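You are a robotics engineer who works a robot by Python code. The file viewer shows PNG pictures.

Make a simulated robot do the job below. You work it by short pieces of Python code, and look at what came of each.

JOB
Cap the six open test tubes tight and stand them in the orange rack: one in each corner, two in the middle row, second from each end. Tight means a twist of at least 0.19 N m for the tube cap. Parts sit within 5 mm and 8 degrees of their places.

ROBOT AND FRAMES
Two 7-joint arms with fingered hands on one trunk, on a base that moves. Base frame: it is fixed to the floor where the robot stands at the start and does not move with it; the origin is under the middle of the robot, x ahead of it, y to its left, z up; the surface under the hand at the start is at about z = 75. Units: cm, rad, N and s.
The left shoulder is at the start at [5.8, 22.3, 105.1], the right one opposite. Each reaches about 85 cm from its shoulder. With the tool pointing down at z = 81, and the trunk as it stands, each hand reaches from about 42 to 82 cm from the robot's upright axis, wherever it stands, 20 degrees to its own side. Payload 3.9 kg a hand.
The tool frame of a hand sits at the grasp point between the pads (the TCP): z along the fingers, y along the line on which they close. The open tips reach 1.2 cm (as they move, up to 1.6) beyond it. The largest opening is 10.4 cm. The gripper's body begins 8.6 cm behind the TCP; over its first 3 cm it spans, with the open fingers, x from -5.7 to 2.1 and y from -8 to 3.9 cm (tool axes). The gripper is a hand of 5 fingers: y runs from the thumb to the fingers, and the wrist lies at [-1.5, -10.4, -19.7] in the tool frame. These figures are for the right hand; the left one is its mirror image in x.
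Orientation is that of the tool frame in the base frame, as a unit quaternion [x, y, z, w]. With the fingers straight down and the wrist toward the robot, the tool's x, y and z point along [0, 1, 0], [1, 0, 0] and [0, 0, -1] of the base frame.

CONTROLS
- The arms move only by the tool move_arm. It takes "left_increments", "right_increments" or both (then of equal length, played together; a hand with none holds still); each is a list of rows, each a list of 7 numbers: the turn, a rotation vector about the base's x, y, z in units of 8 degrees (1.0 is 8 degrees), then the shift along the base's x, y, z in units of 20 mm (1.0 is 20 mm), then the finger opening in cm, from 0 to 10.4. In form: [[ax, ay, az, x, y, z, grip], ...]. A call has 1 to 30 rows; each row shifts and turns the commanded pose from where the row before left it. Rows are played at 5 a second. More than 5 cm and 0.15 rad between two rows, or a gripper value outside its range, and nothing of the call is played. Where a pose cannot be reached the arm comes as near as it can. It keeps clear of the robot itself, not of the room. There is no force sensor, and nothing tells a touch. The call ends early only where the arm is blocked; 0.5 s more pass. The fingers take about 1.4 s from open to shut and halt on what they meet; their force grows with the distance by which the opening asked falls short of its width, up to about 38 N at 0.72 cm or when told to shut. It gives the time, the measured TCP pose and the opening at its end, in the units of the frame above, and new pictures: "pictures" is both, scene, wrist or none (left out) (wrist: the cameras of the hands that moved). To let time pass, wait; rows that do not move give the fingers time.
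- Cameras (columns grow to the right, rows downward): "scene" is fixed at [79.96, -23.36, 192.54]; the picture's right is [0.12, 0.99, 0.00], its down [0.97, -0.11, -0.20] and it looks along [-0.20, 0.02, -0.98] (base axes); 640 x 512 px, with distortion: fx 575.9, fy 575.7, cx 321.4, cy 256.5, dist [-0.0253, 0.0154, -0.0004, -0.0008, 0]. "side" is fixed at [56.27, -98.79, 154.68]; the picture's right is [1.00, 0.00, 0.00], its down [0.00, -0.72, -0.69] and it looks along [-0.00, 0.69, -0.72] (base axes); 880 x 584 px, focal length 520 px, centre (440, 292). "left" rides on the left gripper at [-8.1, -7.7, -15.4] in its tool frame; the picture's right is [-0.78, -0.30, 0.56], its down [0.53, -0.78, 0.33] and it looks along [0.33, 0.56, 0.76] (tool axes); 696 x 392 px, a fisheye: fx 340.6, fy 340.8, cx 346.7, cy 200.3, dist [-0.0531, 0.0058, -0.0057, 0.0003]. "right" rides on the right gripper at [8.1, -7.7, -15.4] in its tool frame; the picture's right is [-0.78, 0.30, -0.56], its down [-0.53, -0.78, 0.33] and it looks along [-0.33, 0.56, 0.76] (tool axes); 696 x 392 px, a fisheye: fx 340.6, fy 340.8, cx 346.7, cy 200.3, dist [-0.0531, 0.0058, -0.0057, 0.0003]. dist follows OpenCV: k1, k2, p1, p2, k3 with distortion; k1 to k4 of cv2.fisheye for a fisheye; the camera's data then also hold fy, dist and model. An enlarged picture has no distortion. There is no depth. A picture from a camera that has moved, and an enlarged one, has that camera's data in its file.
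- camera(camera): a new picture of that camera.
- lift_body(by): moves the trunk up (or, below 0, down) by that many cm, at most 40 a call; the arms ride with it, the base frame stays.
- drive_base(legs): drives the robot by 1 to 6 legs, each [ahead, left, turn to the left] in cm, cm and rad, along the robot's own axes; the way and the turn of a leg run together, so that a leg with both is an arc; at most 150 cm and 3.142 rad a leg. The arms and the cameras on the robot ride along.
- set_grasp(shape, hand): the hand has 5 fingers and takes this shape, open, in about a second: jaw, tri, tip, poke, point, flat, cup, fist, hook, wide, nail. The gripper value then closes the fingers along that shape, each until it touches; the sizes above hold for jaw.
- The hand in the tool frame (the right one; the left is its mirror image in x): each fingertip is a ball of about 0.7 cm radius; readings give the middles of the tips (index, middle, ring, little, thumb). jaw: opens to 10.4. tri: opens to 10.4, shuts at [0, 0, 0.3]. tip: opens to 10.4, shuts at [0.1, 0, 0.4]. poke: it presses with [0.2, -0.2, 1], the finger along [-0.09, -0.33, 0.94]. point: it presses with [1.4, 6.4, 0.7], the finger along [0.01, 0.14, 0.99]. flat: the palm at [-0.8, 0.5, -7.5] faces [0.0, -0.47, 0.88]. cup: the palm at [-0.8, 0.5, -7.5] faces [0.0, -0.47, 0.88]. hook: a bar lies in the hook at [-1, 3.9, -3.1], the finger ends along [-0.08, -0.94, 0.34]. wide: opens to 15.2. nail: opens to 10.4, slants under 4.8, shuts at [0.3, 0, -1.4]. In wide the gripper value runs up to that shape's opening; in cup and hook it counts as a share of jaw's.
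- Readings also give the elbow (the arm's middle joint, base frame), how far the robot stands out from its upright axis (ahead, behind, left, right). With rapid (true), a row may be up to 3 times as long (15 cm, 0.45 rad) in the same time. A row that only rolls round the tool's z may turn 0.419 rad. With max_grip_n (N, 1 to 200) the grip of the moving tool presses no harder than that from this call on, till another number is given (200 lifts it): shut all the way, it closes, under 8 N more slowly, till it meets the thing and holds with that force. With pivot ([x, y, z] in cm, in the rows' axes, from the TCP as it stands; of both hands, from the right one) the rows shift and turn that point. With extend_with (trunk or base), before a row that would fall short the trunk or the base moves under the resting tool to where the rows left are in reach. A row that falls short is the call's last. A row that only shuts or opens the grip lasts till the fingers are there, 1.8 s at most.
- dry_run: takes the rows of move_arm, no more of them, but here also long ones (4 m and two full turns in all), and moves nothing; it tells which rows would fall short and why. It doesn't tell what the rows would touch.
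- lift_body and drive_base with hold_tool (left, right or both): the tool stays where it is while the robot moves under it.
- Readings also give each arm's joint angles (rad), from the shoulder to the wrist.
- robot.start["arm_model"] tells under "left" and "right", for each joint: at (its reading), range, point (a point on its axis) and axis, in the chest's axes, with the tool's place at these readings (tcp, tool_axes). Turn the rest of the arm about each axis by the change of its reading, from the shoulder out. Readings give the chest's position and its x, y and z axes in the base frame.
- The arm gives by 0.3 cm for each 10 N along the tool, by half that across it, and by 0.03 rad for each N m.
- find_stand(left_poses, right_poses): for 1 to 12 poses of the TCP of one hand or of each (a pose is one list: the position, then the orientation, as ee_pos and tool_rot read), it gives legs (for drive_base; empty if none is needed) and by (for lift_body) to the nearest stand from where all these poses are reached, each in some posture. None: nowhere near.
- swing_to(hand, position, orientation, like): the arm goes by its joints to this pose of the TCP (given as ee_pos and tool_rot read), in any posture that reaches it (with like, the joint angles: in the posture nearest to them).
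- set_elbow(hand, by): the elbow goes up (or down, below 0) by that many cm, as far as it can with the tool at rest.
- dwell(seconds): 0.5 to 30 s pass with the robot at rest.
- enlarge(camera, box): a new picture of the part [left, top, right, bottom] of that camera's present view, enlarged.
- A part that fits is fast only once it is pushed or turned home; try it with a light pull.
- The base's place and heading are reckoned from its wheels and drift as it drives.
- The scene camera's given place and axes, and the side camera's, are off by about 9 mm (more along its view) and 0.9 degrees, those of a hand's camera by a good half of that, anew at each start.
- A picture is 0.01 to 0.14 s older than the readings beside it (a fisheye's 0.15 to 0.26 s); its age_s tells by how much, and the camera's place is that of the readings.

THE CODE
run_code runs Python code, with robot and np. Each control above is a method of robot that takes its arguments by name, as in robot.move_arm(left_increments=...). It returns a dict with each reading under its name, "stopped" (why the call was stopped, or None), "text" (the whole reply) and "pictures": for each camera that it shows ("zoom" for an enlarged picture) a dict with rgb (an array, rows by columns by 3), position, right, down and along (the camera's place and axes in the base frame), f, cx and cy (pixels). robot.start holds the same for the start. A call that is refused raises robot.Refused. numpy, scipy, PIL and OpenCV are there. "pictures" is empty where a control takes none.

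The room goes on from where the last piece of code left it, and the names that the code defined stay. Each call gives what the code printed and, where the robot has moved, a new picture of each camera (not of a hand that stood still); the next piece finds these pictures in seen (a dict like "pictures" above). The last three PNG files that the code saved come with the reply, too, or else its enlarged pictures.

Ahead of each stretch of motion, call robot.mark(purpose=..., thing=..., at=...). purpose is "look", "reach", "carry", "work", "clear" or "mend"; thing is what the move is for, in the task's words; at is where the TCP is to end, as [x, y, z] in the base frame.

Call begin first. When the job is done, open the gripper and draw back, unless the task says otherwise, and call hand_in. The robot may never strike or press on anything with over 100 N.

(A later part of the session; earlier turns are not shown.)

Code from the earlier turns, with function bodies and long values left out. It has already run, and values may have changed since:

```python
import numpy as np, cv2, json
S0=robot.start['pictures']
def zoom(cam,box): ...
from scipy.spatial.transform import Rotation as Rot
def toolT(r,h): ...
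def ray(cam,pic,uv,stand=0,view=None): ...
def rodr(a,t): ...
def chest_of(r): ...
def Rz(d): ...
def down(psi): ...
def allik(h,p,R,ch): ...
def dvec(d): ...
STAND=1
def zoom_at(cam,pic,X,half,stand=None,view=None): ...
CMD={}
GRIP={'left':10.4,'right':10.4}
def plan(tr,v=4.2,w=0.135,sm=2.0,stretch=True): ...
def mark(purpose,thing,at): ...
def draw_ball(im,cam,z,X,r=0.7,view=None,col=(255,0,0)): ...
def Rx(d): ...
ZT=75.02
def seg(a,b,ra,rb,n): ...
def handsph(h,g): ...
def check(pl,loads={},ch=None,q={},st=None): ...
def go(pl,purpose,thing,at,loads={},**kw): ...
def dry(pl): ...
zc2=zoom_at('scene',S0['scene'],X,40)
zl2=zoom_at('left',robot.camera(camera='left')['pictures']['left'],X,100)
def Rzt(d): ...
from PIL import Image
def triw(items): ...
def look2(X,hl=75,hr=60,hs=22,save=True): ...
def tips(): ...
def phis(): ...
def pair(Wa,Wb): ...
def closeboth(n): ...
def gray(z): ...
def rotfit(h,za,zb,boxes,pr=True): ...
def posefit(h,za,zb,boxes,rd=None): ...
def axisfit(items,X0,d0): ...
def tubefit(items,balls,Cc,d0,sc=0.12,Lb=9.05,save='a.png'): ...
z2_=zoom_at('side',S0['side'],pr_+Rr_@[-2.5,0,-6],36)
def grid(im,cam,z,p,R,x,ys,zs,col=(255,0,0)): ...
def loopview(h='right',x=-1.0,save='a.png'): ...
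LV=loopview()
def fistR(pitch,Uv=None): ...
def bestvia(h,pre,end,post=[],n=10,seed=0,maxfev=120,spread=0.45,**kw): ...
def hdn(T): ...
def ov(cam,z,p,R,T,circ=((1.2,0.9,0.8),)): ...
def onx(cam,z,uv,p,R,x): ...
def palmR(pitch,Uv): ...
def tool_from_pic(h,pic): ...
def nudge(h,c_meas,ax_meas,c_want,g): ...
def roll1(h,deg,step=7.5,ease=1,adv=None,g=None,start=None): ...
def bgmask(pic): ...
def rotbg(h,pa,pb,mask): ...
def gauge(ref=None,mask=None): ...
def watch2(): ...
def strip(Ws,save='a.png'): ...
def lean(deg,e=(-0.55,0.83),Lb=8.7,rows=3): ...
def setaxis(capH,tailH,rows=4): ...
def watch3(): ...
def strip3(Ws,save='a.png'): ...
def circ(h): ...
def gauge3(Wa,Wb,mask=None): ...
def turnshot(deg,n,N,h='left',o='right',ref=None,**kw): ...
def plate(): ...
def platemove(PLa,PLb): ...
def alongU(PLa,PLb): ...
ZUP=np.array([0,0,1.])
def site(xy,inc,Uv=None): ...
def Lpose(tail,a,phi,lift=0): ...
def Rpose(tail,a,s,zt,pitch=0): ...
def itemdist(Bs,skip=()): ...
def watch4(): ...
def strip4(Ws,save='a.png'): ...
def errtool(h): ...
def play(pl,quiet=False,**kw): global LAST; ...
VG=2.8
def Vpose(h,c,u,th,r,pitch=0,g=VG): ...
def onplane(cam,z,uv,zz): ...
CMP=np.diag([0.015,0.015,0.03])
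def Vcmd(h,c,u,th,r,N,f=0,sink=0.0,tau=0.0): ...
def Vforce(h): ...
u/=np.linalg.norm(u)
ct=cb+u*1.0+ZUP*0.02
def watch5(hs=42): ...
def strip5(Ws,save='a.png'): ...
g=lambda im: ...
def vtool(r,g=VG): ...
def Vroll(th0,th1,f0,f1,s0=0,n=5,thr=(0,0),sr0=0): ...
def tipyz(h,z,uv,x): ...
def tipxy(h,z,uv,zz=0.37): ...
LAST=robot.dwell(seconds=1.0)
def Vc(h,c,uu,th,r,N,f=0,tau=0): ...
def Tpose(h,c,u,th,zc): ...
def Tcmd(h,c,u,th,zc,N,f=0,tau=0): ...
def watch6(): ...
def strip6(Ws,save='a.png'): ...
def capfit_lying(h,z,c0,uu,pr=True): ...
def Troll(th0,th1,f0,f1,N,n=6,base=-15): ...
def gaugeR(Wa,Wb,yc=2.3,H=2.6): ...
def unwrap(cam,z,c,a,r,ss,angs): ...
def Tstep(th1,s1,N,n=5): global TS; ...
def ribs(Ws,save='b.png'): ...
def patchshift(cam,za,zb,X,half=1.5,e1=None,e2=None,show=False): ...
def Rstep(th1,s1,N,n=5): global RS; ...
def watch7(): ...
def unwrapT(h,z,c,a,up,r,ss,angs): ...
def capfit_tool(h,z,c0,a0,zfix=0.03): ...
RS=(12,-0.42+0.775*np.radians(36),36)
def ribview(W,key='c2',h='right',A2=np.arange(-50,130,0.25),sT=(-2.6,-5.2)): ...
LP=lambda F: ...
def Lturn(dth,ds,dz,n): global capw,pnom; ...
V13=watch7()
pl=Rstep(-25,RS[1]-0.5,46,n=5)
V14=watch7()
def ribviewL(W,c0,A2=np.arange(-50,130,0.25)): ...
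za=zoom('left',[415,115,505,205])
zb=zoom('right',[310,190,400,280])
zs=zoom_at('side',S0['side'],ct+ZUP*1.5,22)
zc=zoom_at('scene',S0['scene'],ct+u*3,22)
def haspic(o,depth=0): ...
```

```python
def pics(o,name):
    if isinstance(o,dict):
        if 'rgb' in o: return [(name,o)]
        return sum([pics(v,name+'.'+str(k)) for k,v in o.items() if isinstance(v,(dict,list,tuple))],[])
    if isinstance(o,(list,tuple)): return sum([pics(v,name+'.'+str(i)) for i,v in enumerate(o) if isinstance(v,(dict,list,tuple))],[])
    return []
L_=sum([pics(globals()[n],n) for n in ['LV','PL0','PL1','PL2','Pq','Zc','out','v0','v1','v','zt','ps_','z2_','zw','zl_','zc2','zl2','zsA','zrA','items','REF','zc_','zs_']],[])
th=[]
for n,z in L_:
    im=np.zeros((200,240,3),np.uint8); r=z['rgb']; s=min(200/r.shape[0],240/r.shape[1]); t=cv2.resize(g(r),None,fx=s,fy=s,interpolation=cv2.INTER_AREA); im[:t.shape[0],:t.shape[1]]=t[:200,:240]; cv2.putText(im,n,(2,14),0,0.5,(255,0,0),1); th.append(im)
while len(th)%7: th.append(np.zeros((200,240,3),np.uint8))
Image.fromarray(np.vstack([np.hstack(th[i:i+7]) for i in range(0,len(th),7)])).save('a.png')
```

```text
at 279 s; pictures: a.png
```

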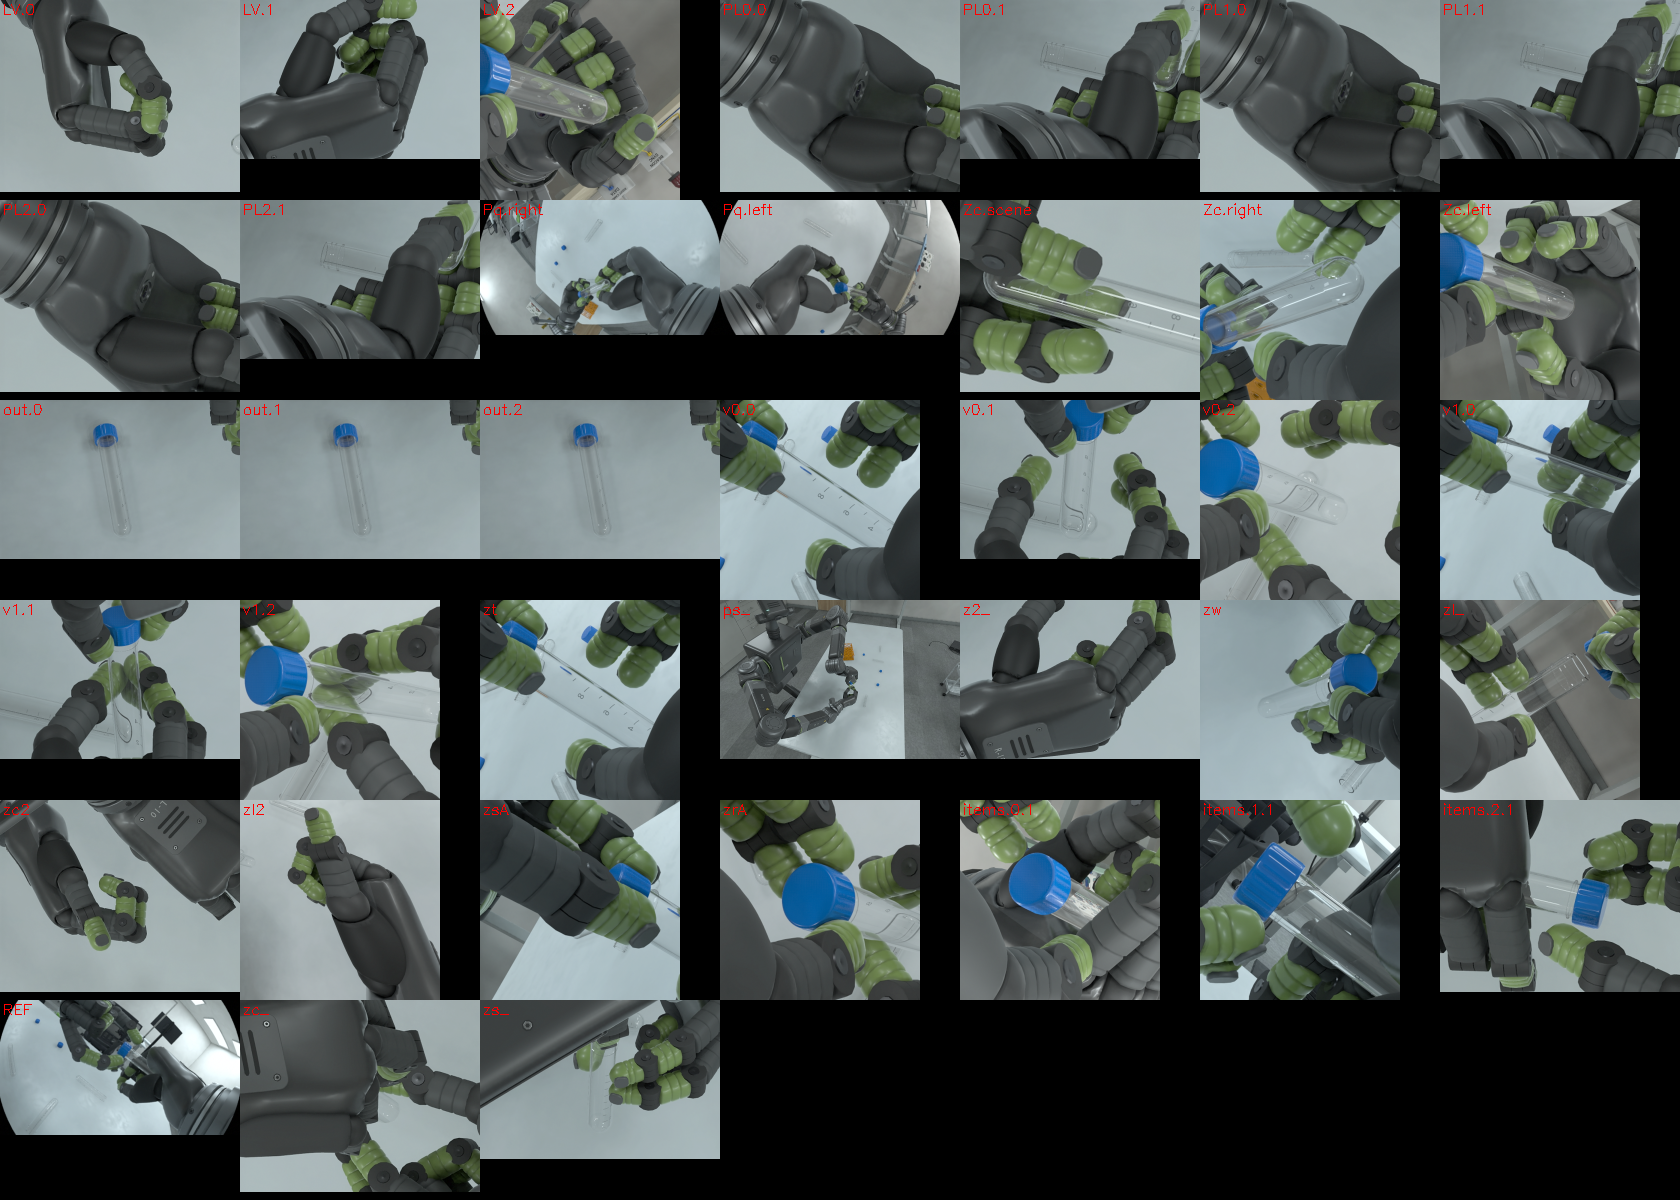

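```python
rs=lambda z,h=520:cv2.resize(g(z['rgb']),None,fx=h/z['rgb'].shape[0],fy=h/z['rgb'].shape[0],interpolation=cv2.INTER_AREA)
Image.fromarray(np.hstack([rs(LV[0]),rs(LV[1]),rs(LV[2])])).save('a.png'); Image.fromarray(np.hstack([rs(zc2),rs(zl2),rs(z2_)])).save('b.png')
```

```text
at 279 s; pictures: a.png, b.png
```

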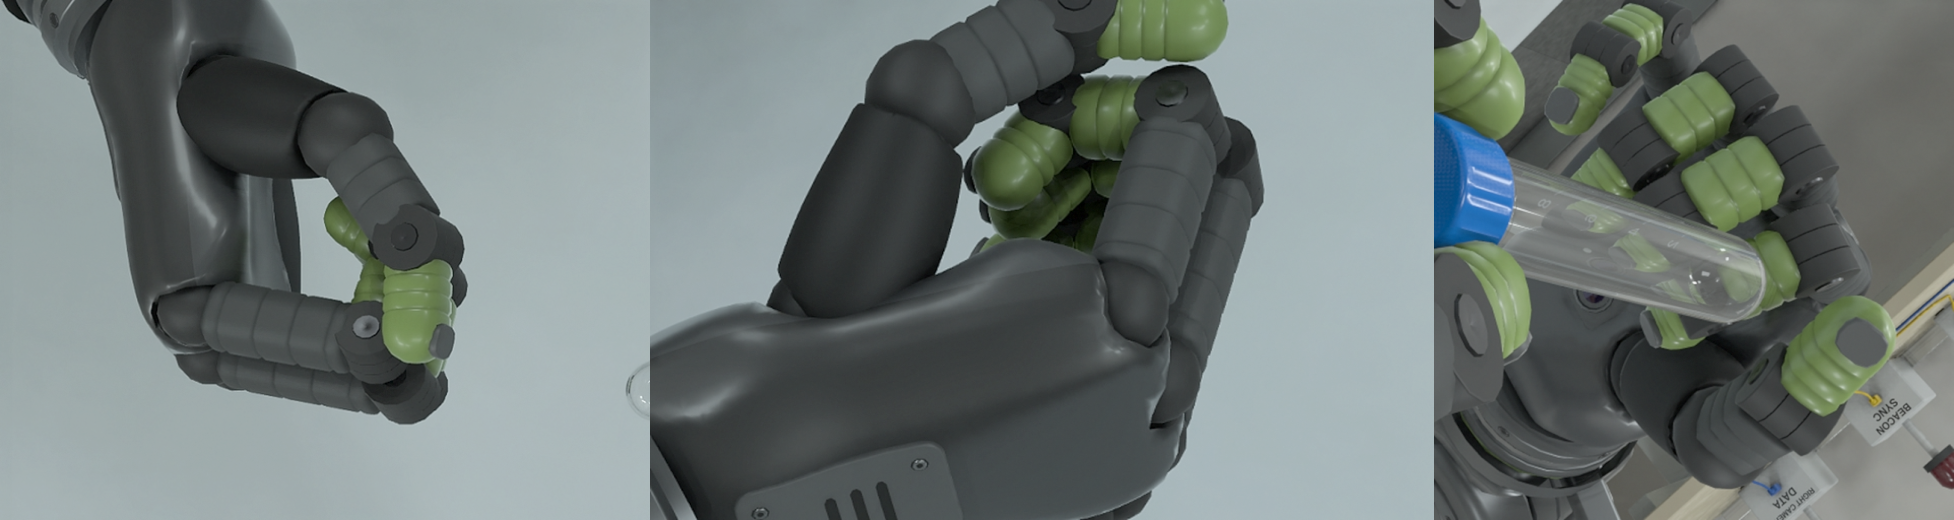

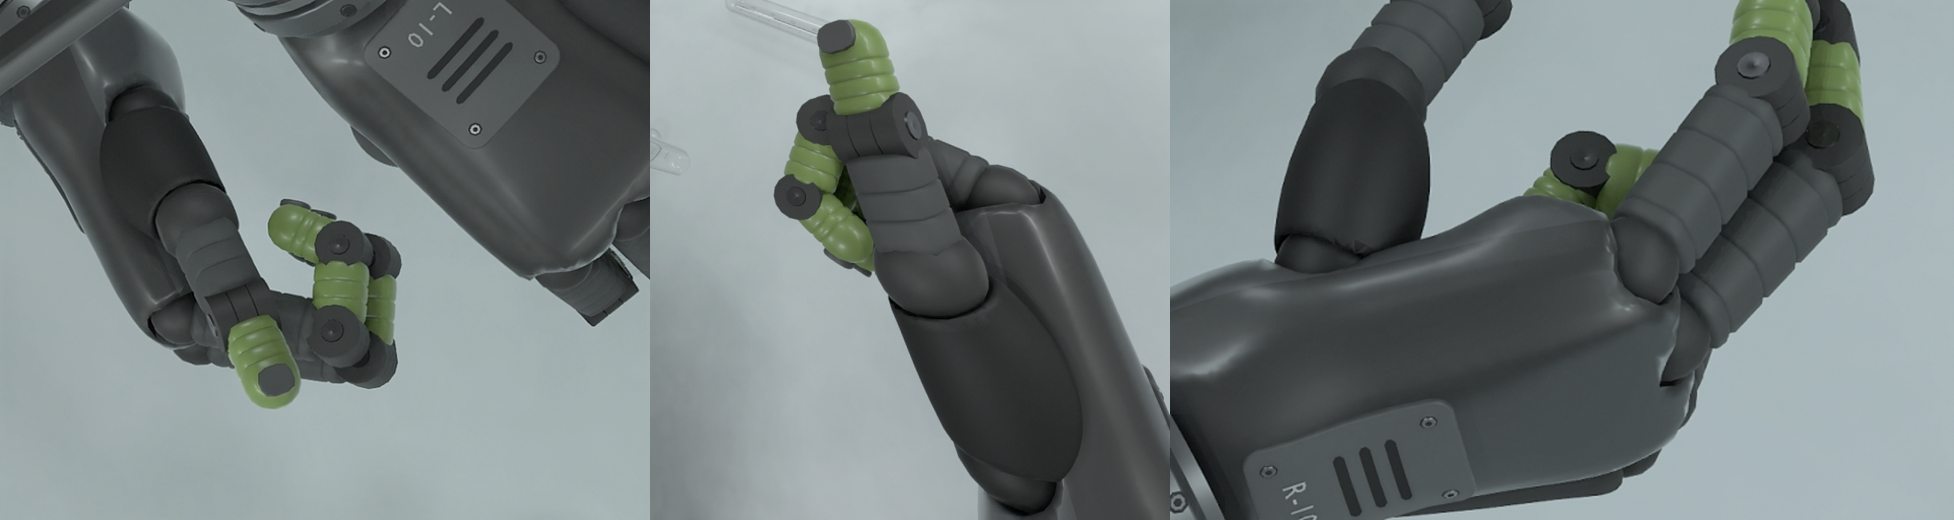

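```python
def fistsph(h):
    S=[]
    for x,mcp,pip in((1.4,(2.5,-7.8),(0.7,-3.4)),(-0.9,(3.0,-7.3),(1.0,-2.6)),(-3.0,(2.6,-7.6),(0.7,-3.3)),(-4.8,(1.8,-8.2),(0.3,-4.6))):
        S+=seg((x,*mcp),(x*0.85,*pip),1.05,0.95,5)+seg((x*0.85,*pip),(x*0.8,pip[0]-2.4,pip[1]-1.2),0.9,0.8,3)
    S+=seg((2.0,0.0,-2.3),(1.6,-2.2,-2.6),.85,.95,3)+seg((1.6,-2.2,-2.6),(0.8,-4.0,-5.7),.95,1.4,4)+seg((0.8,-4.0,-5.7),(0,-5.5,-10),1.6,2.3,3)
    S+=seg((0.1,2,-9),(0,-6,-15),2.1,2.3,5)+seg((-3.6,1.5,-9.5),(-3,-6,-15),2.1,2.3,5)+seg((-1.5,-6,-14),(-1.5,-10.4,-19.7),3.8,5.6,3)
    S+=[np.array((8.6,-8.6,-16.6,2.8))]+seg((8,-9,-17),(1,-7,-15),1.4,1.4,4)
    S=np.array(S,float)
    if h=='left': S[:,0]*=-1
    return S
BAR=dict(p=np.array([0.85,2.0,-4.95]),e=np.array([0,-0.39,0.92]),r=0.95)   # left hand: point on the bar's axis, direction to the PIP
def Fpose(c,uu,tilt,flip,lean=0,yaw=0,s=0,r=0.98):
    """left fist: bar across the axis at c; tilt>0 presses from behind; lean>0 leans the wrist toward +u"""
    dd=np.cross(-uu,ZUP); e=BAR['e']/np.linalg.norm(BAR['e']); x=np.array([1.,0,0]); x-=(x@e)*e; x/=np.linalg.norm(x); n=np.cross(e,x)   # n: dorsal side
    nw=rodr(-uu,-np.radians(tilt))@(-ZUP); ew=rodr(-uu,-np.radians(tilt))@(dd*(-1 if flip else 1)); ew=rodr(nw,-np.radians(yaw))@ew
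    Rw=np.c_[np.cross(nw,ew),nw,ew]; R=Rw@np.c_[x,n,e].T; R=rodr(ew*(1 if flip else -1),-np.radians(lean))@R
    return c-nw*(r+BAR['r'])-R@(BAR['p']+e*s),R
un=dvec(82); cc=np.array([59.7,-50.3,ZT+0.98]); ct2=cc-un*8.0; ct2[2]=ZT+0.8
for flip in(0,1):
  for tilt in(0,15):
    for lean in(0,10,18):
        pL,RL=Fpose(cc,un,tilt,flip,lean); a=fistsph('left'); A_=pL+a[:,:3]@RL.T; row=[]
        for thR in(20,10,0):
            pR,RR=Vpose('right',ct2,un,thR,0.775); b=handsph('right',VG); B_=pR+b[:,:3]@RR.T
            row.append((np.linalg.norm(A_[:,None]-B_[None],axis=2)-a[:,None,3]-b[None,:,3]).min())
        o=allik('left',pL,RL,chest_of(LAST)); s='none'
        if o is not None:
            Q,mar,el=o; s=''
            for j in(0,1):
                m=np.where(el[None,:,2]>90,np.nan_to_num(mar[:,j],nan=-9),-9); i,k_=np.unravel_index(m.argmax(),m.shape); s+=' m %.2f %s'%(m[i,k_],Q[i,j,k_].round(1))
        print(flip,tilt,lean,'clear',np.round(row,1),'table %.1f'%(A_[:,2]-a[:,3]-ZT).min(),'wrist',(pL+RL@[1.5,-10.4,-19.7]).round(0),s)
```

```text
0 0 0 clear [ 1.8  1.5 -0. ] table 1.9 wrist [ 68. -51.  95.]  m 0.25 [ 1.6 -0.1 -1.6  0.6  1.9 -1.7  1. ] m 0.25 [ 1.6 -0.1 -1.6  0.6 -1.2  1.7 -2.1]
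0 0 10 clear [1.9 2.1 2. ] table 1.8 wrist [ 69. -48.  95.]  m 0.39 [ 1.6 -0.  -1.6  0.8  2.  -1.6  1. ] m 0.39 [ 1.6 -0.  -1.6  0.8 -1.2  1.6 -2.2]
0 0 18 clear [2.1 2.1 2.1] table 1.7 wrist [ 69. -46.  94.]  m 0.47 [ 1.5  0.1 -1.6  0.9  2.  -1.4  0.9] m 0.47 [ 1.5  0.1 -1.6  0.9 -1.1  1.4 -2.2]
0 15 0 clear [1.4 1.8 1.9] table 1.1 wrist [ 73. -52.  92.] none
0 15 10 clear [1.5 1.9 2. ] table 1.1 wrist [ 73. -49.  92.] none
0 15 18 clear [1.5 2.  2.1] table 0.9 wrist [ 74. -46.  91.]  m 0.28 [ 1.5 -0.1 -1.6  0.4  2.2 -1.7  0.7] m 0.28 [ 1.5 -0.1 -1.6  0.4 -0.9  1.7 -2.4]
1 0 0 clear [0.4 0.7 0.6] table 1.9 wrist [ 51. -50.  95.]  m 0.40 [ 1.5 -0.  -1.5  1.4  0.8 -1.6 -1.5] m 0.40 [ 1.5 -0.  -1.5  1.4 -2.4  1.6  1.7]
1 0 10 clear [0.4 0.7 0.8] table 1.9 wrist [ 51. -47.  95.]  m 0.49 [ 1.5  0.1 -1.5  1.5  0.7 -1.5 -1.4] m 0.49 [ 1.5  0.1 -1.6  1.5 -2.3  1.4  1.8]
1 0 18 clear [0.6 0.8 1. ] table 1.8 wrist [ 52. -44.  94.]  m 0.57 [ 1.4  0.2 -1.6  1.6  0.7 -1.4 -1.3] m 0.55 [ 1.6  0.1 -1.8  1.6 -2.3  1.2  2. ]
1 15 0 clear [0.1 0.4 0.6] table 1.2 wrist [ 56. -50.  97.]  m 0.40 [ 1.6 -0.  -1.6  1.3  1.1 -1.5 -1.6] m 0.40 [ 1.6 -0.  -1.6  1.3 -2.   1.5  1.5]
1 15 10 clear [0.  0.3 0.5] table 1.2 wrist [ 57. -47.  97.]  m 0.49 [ 1.5  0.1 -1.6  1.4  1.1 -1.3 -1.5] m 0.49 [ 1.5  0.1 -1.6  1.4 -2.   1.3  1.7]
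1 15 18 clear [0.3 0.5 0.7] table 1.1 wrist [ 57. -45.  96.]  m 0.57 [ 1.5  0.2 -1.6  1.5  1.1 -1.2 -1.4] m 0.57 [ 1.5  0.2 -1.6  1.5 -2.   1.2  1.7]
at 279 s; pictures: none, as the robot has not moved
```

```python
pl_,Rl_=toolT(LAST,'left'); pr_,Rr_=toolT(LAST,'right')
b=onplane('left',za if False else zoom('left',[415,115,505,205]),(487,300),ZT+0.775); capw=pl_+Rl_@np.array([-0.26,0.42,0.69]); print(b,capw)
un=capw-b; un[2]=0; print(np.linalg.norm(un),np.degrees(np.arctan2(un[1],un[0]))); un/=np.linalg.norm(un); cc=np.r_[capw[:2],ZT+0.98]; ct=b+un*0.8
pL,RL=Fpose(cc,un,3,0,12); pR,RR=Vpose('right',ct,un,15,0.775)
wl=[(pl_+ZUP*0.1,Rl_,2.0,2),(pl_+ZUP*1.0,None,3.0,2),(pl_+ZUP*3.5,None,None),(pL+ZUP*6.5,RL,3.0)]
wr=[(pr_+ZUP*0.1,Rr_,VG,2),(pr_+ZUP*1.2,None,VG,2),(pR+ZUP*2.5,RR,VG,6)]
pl=plan({'left':wl,'right':wr},sm=1.5,stretch=False); Bs=check(pl); itemdist(Bs); dry(pl)
```

```text
[ 58.71 -59.28  75.8 ] [ 59.6  -50.45  76.05]
8.880276380628278 84.21591704583768
left: arm-table 18.2 hand-table -0.0 rack 21.4(row 14) joint margin 0.38(j6) maxdq 0.12 ikerr 0.000 end q [ 1.62  0.03 -1.5   0.86  2.04 -1.63  1.08] elbow [ 58. -19. 101.]
right: arm-table 14.5 hand-table -0.3 rack 53.8(row 12) joint margin 0.33(j6) maxdq 0.15 ikerr 0.000 end q [ 1.48  0.81 -1.36  1.49  1.96 -1.16 -1.41] elbow [ 24. -77.  99.]
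left-right clearance [1.9 2.  2.1 2.1 2.1 2.2 2.2 2.1 2.  2.  1.9 1.7 1.3 1.1 1.1]
left to loose parts 6.1 (row 3)
right to loose parts 10.7 (row 0)
rows 14 | every row is in reach
at 279 s; pictures: scene, side, 899_zoom.png
```

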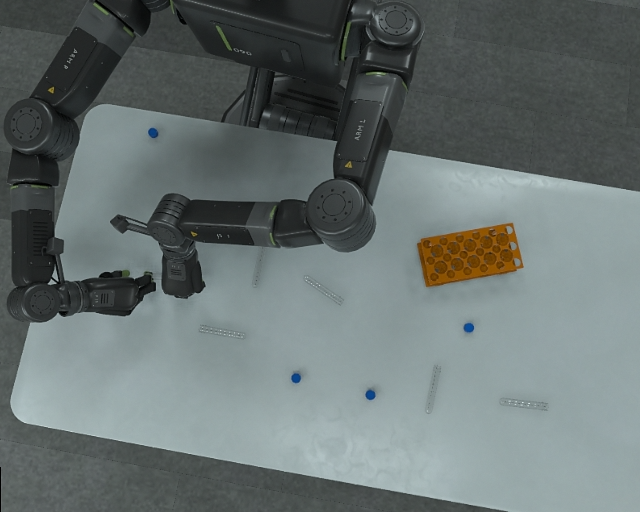

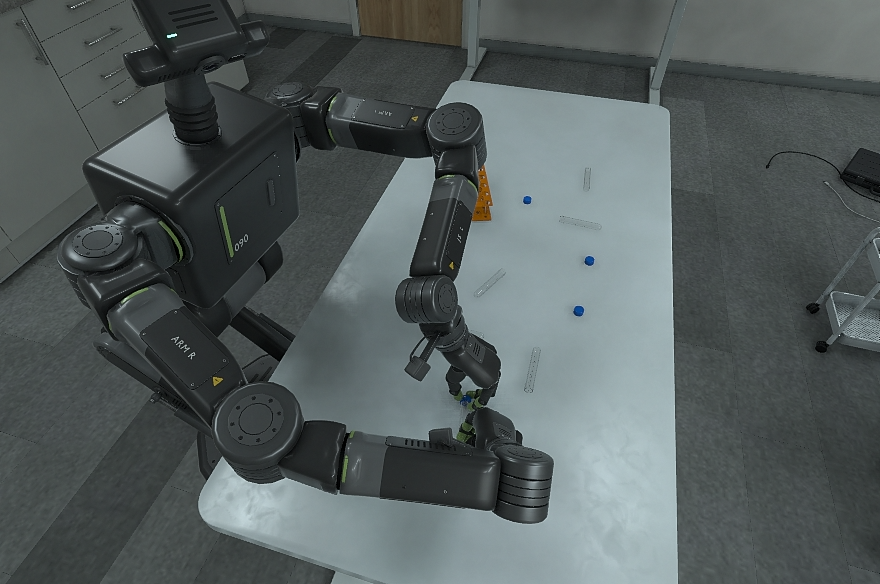

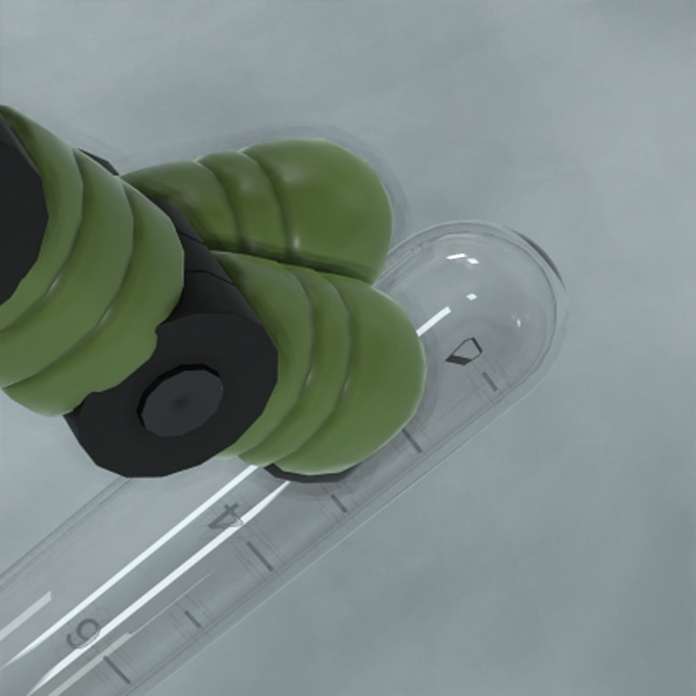

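```python
wl=[(pl_+ZUP*0.1,Rl_,2.0,2),(pl_+ZUP*1.0,None,3.0,2),(pl_+ZUP*3.5,None,None),(pL+ZUP*6.0+un*2.0,RL,3.0)]
pl=plan({'left':wl,'right':wr},sm=1.5,stretch=False); Bs=check(pl)
go(pl,'work','tube cap',pL+ZUP*6.0+un*2.0)
LAST=robot.set_grasp(shape='fist',hand='left'); print(LAST['text'])
pl_,Rl_=toolT(LAST,'left'); X=pl_+Rl_@np.array([0.5,1,-4.5])
Z=look2(X,hl=110,hr=85,hs=24)
```

```text
left: arm-table 18.2 hand-table -0.0 rack 19.8(row 14) joint margin 0.40(j6) maxdq 0.12 ikerr 0.000 end q [ 1.61  0.1  -1.51  0.96  2.05 -1.61  1.1 ] elbow [ 58. -17. 101.]
right: arm-table 14.5 hand-table -0.3 rack 53.8(row 12) joint margin 0.33(j6) maxdq 0.15 ikerr 0.000 end q [ 1.48  0.81 -1.36  1.49  1.96 -1.16 -1.41] elbow [ 24. -77.  99.]
left-right clearance [1.9 2.  2.1 2.1 2.1 2.2 2.4 2.5 2.7 2.8 3.  3.1 3.1 3.1 3.2]
rows 14 | every row is in reach
left t=283.4 pos [ 54.48 -48.6   84.01] err [-0.04  0.18 -0.28] rot err [ 0. -0.  0.] grip 2.98
right t=283.4 pos [ 58.19 -60.7   79.89] err [ 0.08 -0.17 -0.15] rot err [0. 0. 0.] grip 2.83
time: 285.0
left_ee_pos: [54.44, -48.6, 84.03]
left_tool_rot: [0.641, 0.506, -0.448, -0.363]
left_grip_width: 0.0
left_shape: fist
left_fingertips: [[-0.54, -0.62, -5.43], [0.98, -0.83, -5.22], [2.47, -1.04, -5.84], [3.86, -1.16, -6.07], [-2.09, 2.04, -1.9]]
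left_joint angles: [1.625, 0.134, -1.522, 1.021, 2.061, -1.583, 1.124]
left_elbow: [59.07, -16.68, 101.62]
right_ee_pos: [58.16, -60.67, 79.86]
right_tool_rot: [0.05, 0.99, -0.006, 0.131]
right_grip_width: 2.8
right_shape: tri
right_fingertips: [[0.95, 2.19, 0.39], [-0.91, 2.15, 0.4], [-2.49, -0.73, -5.6], [-3.61, -0.82, -6.26], [-0.14, -2.16, 0.24]]
right_joint angles: [1.508, 0.819, -1.389, 1.513, 1.969, -1.138, -1.401]
right_elbow: [23.48, -76.93, 99.73]
trunk travel left (down, up): [-17.5, 21.6]
robot x, y, heading: [14.02, -24.14, -0.389]
stands out: [65.6, 42.3, 31.5, 52.2]
chest position: [16.0, -25.44, 105.56]
chest axes: [[0.9094, -0.3792, -0.1707], [0.3851, 0.9229, 0.0012], [0.1571, -0.0669, 0.9853]]
at 285 s; pictures: scene, right, left, side, a.png, b.png
```

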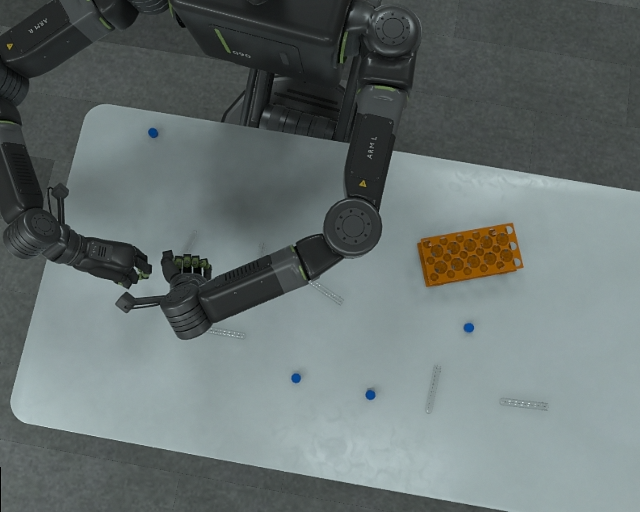

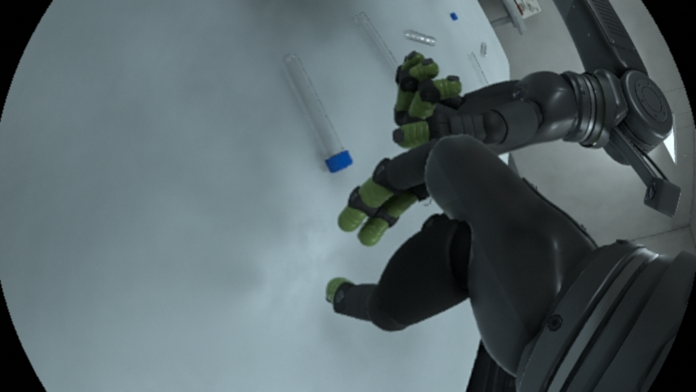

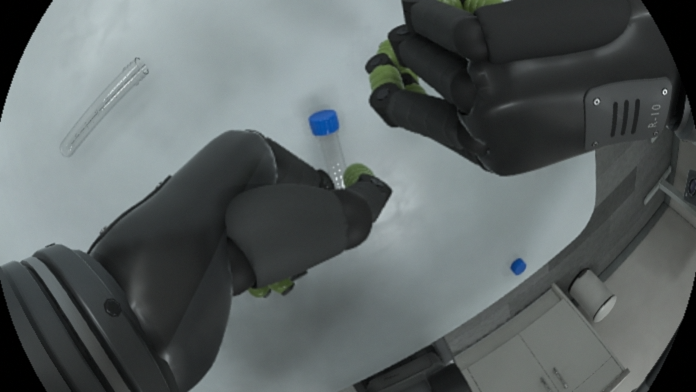

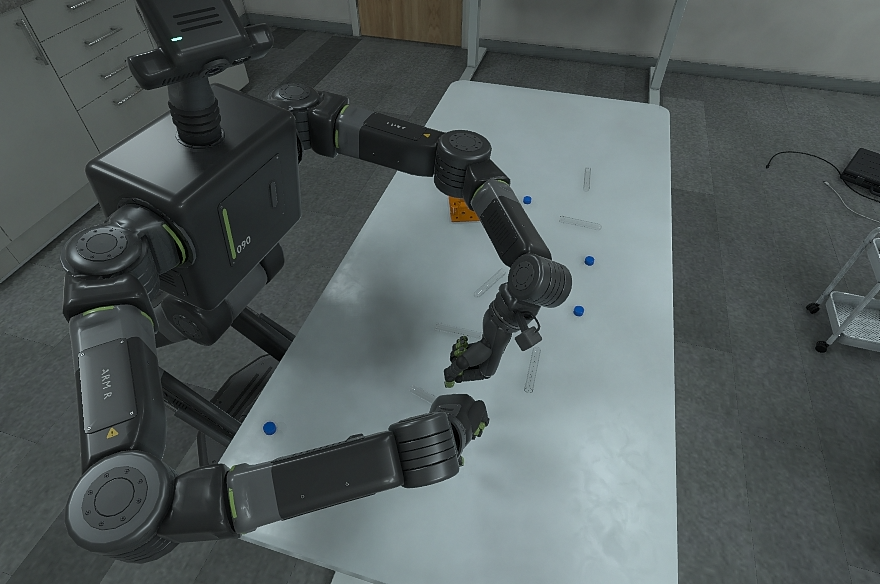

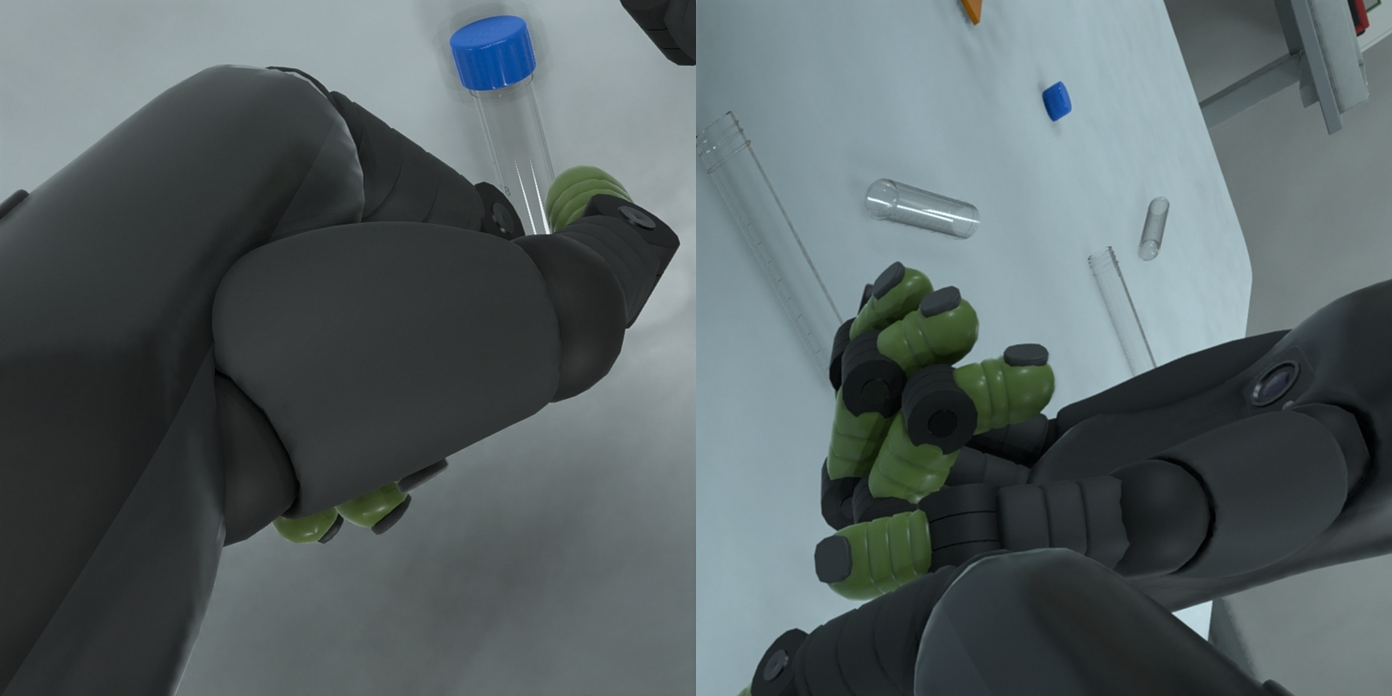

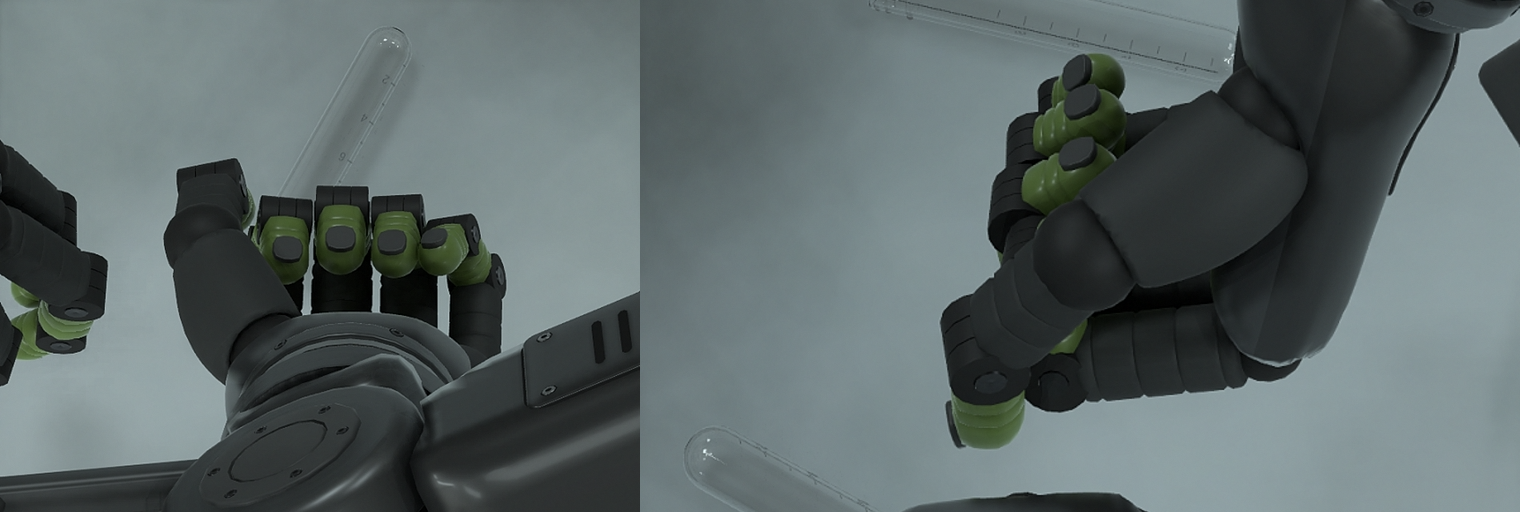

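```python
pc_,Rc_=toolT(LAST,'left')
def toolplane(cam,z,uv,x):
    o,d_=ray(cam,z,uv,STAND); o=Rc_.T@(o-pc_); d_=Rc_.T@d_; return (o+d_*(x-o[0])/d_[0]).round(2)
print('index PIP face',toolplane('side',Z['side'],(412,420),-1.7),toolplane('left',Z['left'],(503,213),-1.7),'MCP',toolplane('side',Z['side'],(632,391),-1.5),'thumb',toolplane('side',Z['side'],(348,448),-2.09))
print('mid DIP',toolplane('scene',Z['scene'],(343,205),0.95),'ring PIP',toolplane('right',Z['right'],(142,345),2.9),'mid PIP',toolplane('right',Z['right'],(146,497),0.95))
b=triw([('scene',Z['scene'],(388,49)),('side',Z['side'],(72,491))]); b1=onplane('scene',Z['scene'],(388,49),ZT+0.775); print(b1)
c1,a1,im1=capfit_lying('left',Z['left'],onplane('left',Z['left'],(492,52),ZT+0.98),dvec(-35))
zr=zoom('right',[270,45,400,175]); c2,a2,im2=capfit_lying('right',zr,c1,a1)
print(np.degrees(np.arctan2(*(c1-b1)[[1,0]])),np.linalg.norm(c1-b1))
ims=[]
for cam in('side','right'):
    im=g(Z[cam]['rgb']).copy(); S=fistsph('left')
    for s in S[:39]: draw_ball(im,cam,Z[cam],pc_+Rc_@s[:3],s[3])
    ims.append(im[:584])
Image.fromarray(np.hstack(ims)).save('a.png'); Image.fromarray(np.hstack([g(im1),g(im2)])).save('b.png')
```

```text
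index PIP face [-1.7   2.4  -3.45] [-1.7   2.9  -3.01] MCP [-1.5   2.9  -8.14] thumb [-2.09  2.5  -2.01]
mid DIP [ 0.95  2.21 -1.9 ] ring PIP [ 2.9   2.4  -1.52] mid PIP [ 0.95  4.64 -3.51]
tri [ 50.73 -47.86  75.87] resid [0.04, 0.04]
[ 50.75 -47.88  75.8 ]
left cap [ 57.97 -52.48  75.99] dir -32.9 cost 5.1
right cap [ 58.6  -52.37  75.99] dir -32.3 cost 12.9
-32.484885166119604 8.569107056522283
at 285 s; pictures: a.png, b.png
```

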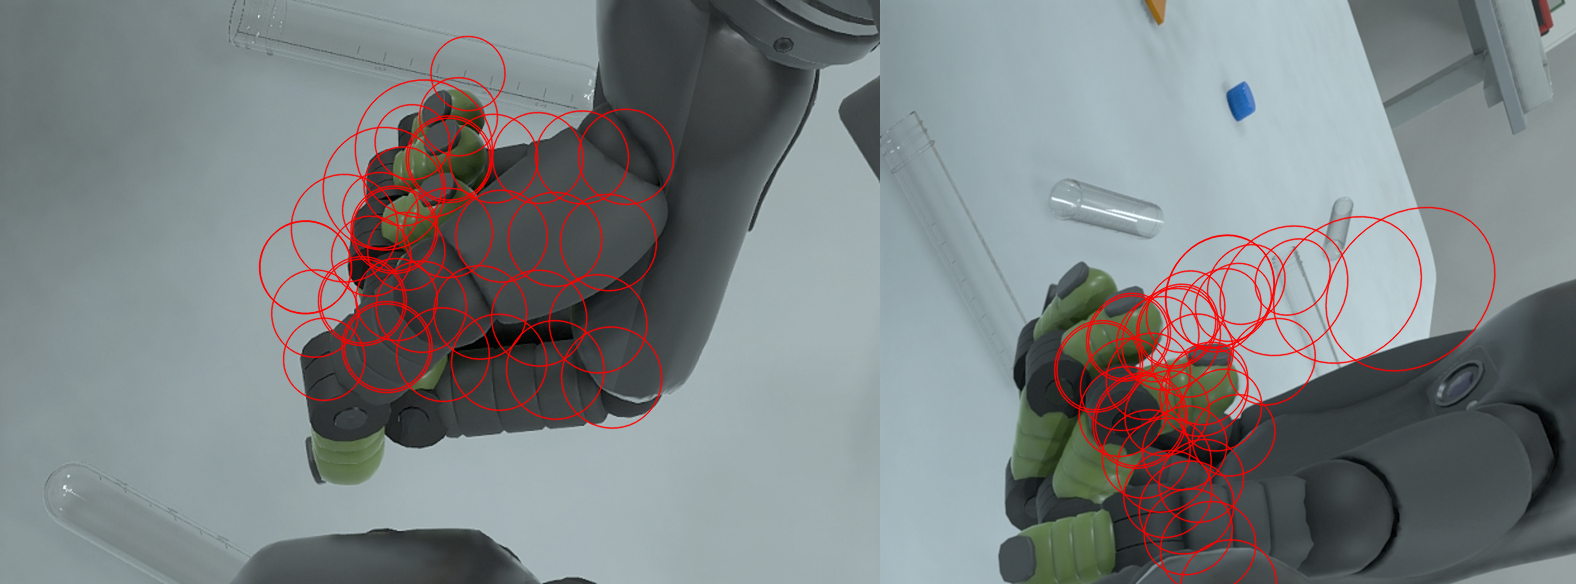

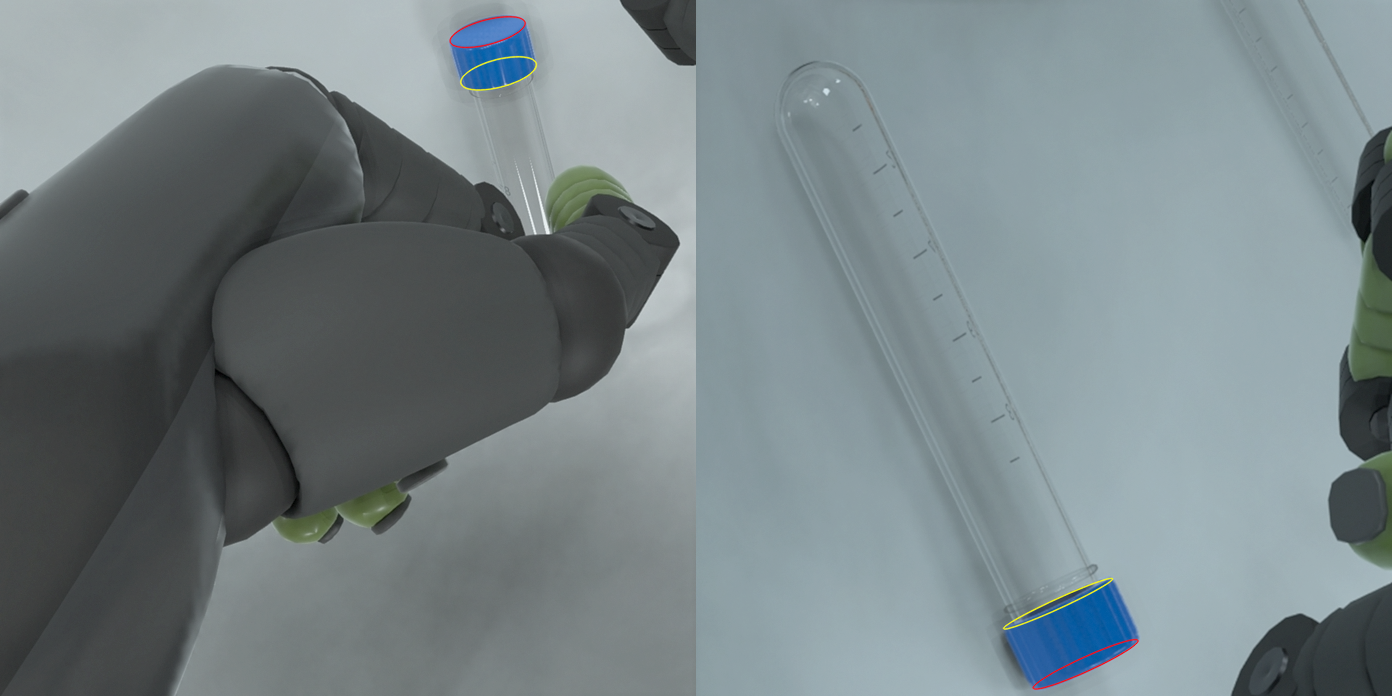

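```python
def fistsph(h):
    S=[]
    for xm,xp,mcp,pip in((1.3,0.75,(2.6,-8.1),(2.6,-3.3)),(-0.95,-0.95,(3.2,-7.6),(3.2,-2.7)),(-3.0,-2.7,(2.7,-8.0),(2.7,-3.3)),(-4.9,-4.5,(1.7,-8.6),(1.6,-4.6))):
        S+=seg((xm,*mcp),(xp,*pip),0.92,0.85,5)+seg((xp,*pip),(xp*0.9,pip[0]-2.8,pip[1]-0.3),0.85,0.8,3)
    S+=seg((2.09,2.04,-1.9),(2.1,-0.3,-2.1),.75,.9,3)+seg((2.1,-0.3,-2.1),(1.9,-2.6,-4.6),.95,1.3,4)+seg((1.9,-2.6,-4.6),(0,-4.5,-9.5),1.4,2.0,4)
    S+=seg((0.1,1.8,-9.2),(0,-6,-15),2.0,2.3,5)+seg((-3.8,1.0,-9.8),(-3,-6,-15),2.0,2.3,5)+seg((-1.5,-6,-14),(-1.5,-10.4,-19.7),3.8,5.6,3)
    S+=[np.array((8.6,-8.6,-16.6,2.8))]+seg((8,-9,-17),(1,-7,-15),1.4,1.4,4)
    S=np.array(S,float)
    if h=='left': S[:,0]*=-1
    return S
_handsph=globals().get('_handsph',handsph); SHAPE={'left':'fist','right':'tri'}
def handsph(h,g): return fistsph(h) if SHAPE[h]=='fist' else _handsph(h,g)
BARS={'mid':np.array([-0.95,4.08,-5.4]),'index':np.array([1.05,3.45,-5.8])}
def Bpose(h,c,zdir,r,bar='mid',tilt=5,s=0,lean=0):
    """fist knuckles down, tool z along zdir; the bar's back touches the cylinder (axis point c, radius r); tilt lowers the front"""
    y=-ZUP; R=np.c_[np.cross(y,zdir),y,zdir]@Rx(-tilt)@Rzt(lean); q=BARS[bar]*[1 if h=='right' else -1,1,1]+[0,0,s]
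    X=c-R[:,1]*r; return X-R@q,R,X
def Bcmd(h,c,zdir,r,N,f,**kw):
    """press N down, pull f backward (along -zdir)"""
    p,R,X=Bpose(h,c,zdir,r,**kw); F=-ZUP*N-zdir*f; M=np.cross((X-p)/100,F)
    return p+R@CMP@R.T@F,Rot.from_rotvec(0.03*M).as_matrix()@R,0.0
cb=np.array([50.74,-47.87,ZT+0.775]); un=dvec(-32.5); cc=cb+un*8.8; cc[2]=ZT+0.98; dn=np.cross(-un,ZUP); print(cc,dn)
ct=cb+un*0.35
pL,RL,_=Bpose('left',cc,-dn,0.98); pR,RR,_=Bpose('right',ct,dn,0.775,'index'); print(RL,RR)
a=fistsph('left'); b=fistsph('right'); A_=pL+a[:,:3]@RL.T; B_=pR+b[:,:3]@RR.T
print((np.linalg.norm(A_[:,None]-B_[None],axis=2)-a[:,None,3]-b[None,:,3]).min(),(A_[:,2]-a[:,3]-ZT).min(),(B_[:,2]-b[:,3]-ZT).min())
for h,p,R in(('left',pL,RL),('right',pR,RR)):
    Q,mar,el=allik(h,p,R,chest_of(LAST))
    for j in(0,1):
        m=np.where(el[None,:,2]>90,np.nan_to_num(mar[:,j],nan=-9),-9); i,k_=np.unravel_index(m.argmax(),m.shape); print(h,'m %.2f'%m[i,k_],Q[i,j,k_].round(2),el[k_].round(0))
```

```text
[ 58.16 -52.6   76.  ] [ 0.54  0.84 -0.  ]
[[-0.84  0.05 -0.54]
 [ 0.54  0.07 -0.84]
 [ 0.   -1.   -0.09]] [[ 0.84 -0.05  0.54]
 [-0.54 -0.07  0.84]
 [ 0.   -1.   -0.09]]
1.6207888564492205 1.7476016330319766 0.6759167630263221
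left m 0.67 [ 1.51  0.27 -1.6   1.32  2.05 -0.83  2.16] [ 60. -12.  97.]
left m 0.67 [ 1.51  0.27 -1.6   1.32 -1.1   0.83 -0.98] [ 60. -12.  97.]
right m 0.24 [ 1.04  0.86 -1.19  2.08  1.38 -0.83  2.76] [ 18. -76.  91.]
right m 0.43 [ 1.04  0.86 -1.19  2.08 -1.76  0.83 -0.38] [ 18. -76.  91.]
at 285 s; pictures: none, as the robot has not moved
```

```python
SHAPE['right']='fist'; GRIP['left']=0.0; GRIP['right']=0.0
pr_,Rr_=CMD['right']; best=[]
for psi,pit,off in [(-22,0,(-3,-8,9)),(-40,0,(-3,-8,9)),(-10,0,(-3,-8,9)),(-22,15,(-3,-8,9))]:
    wr=[(pr_+ZUP*2+[-2,0,0],Rz(-20)@Rr_,0),(pR+off,down(psi)@Rx(pit),0),(pR+ZUP*3.5-un*1.0,RR,0),(pR+ZUP*2.0,RR,0)]
    wl=[(pL+ZUP*5+un*1.5+dn*2,RL,0),(pL+ZUP*2.0,RL,0)]
    pl=plan({'left':wl,'right':wr},sm=2.0,stretch=True); print(psi,pit,len(pl['right'])); Bs=check(pl); itemdist(Bs)
```

```text
-22 0 34
left: arm-table 15.2 hand-table 3.7 rack 14.3(row 33) joint margin 0.41(j6) maxdq 0.05 ikerr 0.000 end q [ 1.53  0.28 -1.58  1.35  2.04 -0.86  2.2 ] elbow [ 60. -12.  98.]
right: arm-table 8.3 hand-table 2.7 rack 42.5(row 32) joint margin 0.20(j7) maxdq 0.26 ikerr 0.000 end q [ 1.    0.85 -1.08  2.11  1.38 -0.92  2.78] elbow [ 18. -76.  90.]
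left-right clearance [4.6 4.6 4.6 4.5 4.1 3.3 2.5 2.  1.7 1.8 1.9 2.3 3.  3.7 4.6 5.2 4.9 4.4 3.8 3.3 2.8 2.4 2.2 2.2 2.2 2.4 2.4 2.4 2.4 2.4 2.5 2.6 2.  1.6]
left to loose parts 8.1 (row 17)
right to loose parts 10.0 (row 33)
-40 0 35
left: arm-table 15.2 hand-table 3.7 rack 14.3(row 34) joint margin 0.41(j6) maxdq 0.05 ikerr 0.000 end q [ 1.53  0.28 -1.58  1.35  2.04 -0.86  2.2 ] elbow [ 60. -12.  98.]
right: arm-table 5.2 hand-table 2.7 rack 42.5(row 33) joint margin 0.08(j6) maxdq 0.25 ikerr 0.000 end q [ 0.86  0.78 -0.91  2.11  1.34 -1.04  2.75] elbow [ 18. -74.  87.]
left-right clearance [4.6 4.6 4.6 4.6 4.1 3.5 2.8 2.2 1.8 1.5 1.6 2.  2.5 3.  3.7 4.4 4.8 5.1 4.9 4.3 3.8 3.2 2.7 2.4 2.3 2.3 2.4 2.4 2.4 2.4 2.5 2.5 2.6 2.  1.6]
left to loose parts 8.1 (row 18)
right to loose parts 10.0 (row 34)
-10 0 33
left: arm-table 15.2 hand-table 3.7 rack 14.3(row 32) joint margin 0.41(j6) maxdq 0.05 ikerr 0.000 end q [ 1.53  0.28 -1.58  1.35  2.04 -0.86  2.2 ] elbow [ 60. -12.  98.]
right: arm-table 10.0 hand-table 2.7 rack 42.5(row 31) joint margin 0.19(j7) maxdq 0.26 ikerr 0.000 end q [ 1.09  0.87 -1.19  2.11  1.41 -0.85  2.8 ] elbow [ 19. -76.  92.]
left-right clearance [4.6 4.6 4.6 4.5 4.  3.1 2.2 1.8 1.6 1.7 2.2 2.9 3.7 4.6 5.1 4.8 4.2 3.6 3.1 2.6 2.3 2.1 2.1 2.2 2.4 2.4 2.4 2.4 2.4 2.5 2.6 2.  1.6]
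left to loose parts 8.1 (row 17)
right to loose parts 10.0 (row 32)
-22 15 33
left: arm-table 15.2 hand-table 3.7 rack 14.3(row 32) joint margin 0.41(j6) maxdq 0.05 ikerr 0.000 end q [ 1.53  0.28 -1.58  1.35  2.04 -0.86  2.2 ] elbow [ 60. -12.  98.]
right: arm-table 12.5 hand-table 2.7 rack 42.5(row 31) joint margin 0.17(j7) maxdq 0.24 ikerr 0.000 end q [ 1.22  0.9  -1.34  2.11  1.44 -0.76  2.82] elbow [ 19. -77.  94.]
left-right clearance [4.6 4.6 4.6 4.5 4.  3.2 2.3 1.7 1.5 1.5 1.4 1.7 2.2 3.  3.8 4.6 4.3 3.7 3.1 2.6 2.2 2.  2.  2.  2.2 2.3 2.3 2.3 2.4 2.5 2.6 2.  1.6]
left to loose parts 8.1 (row 17)
right to loose parts 10.0 (row 32)
at 285 s; pictures: none, as the robot has not moved
```

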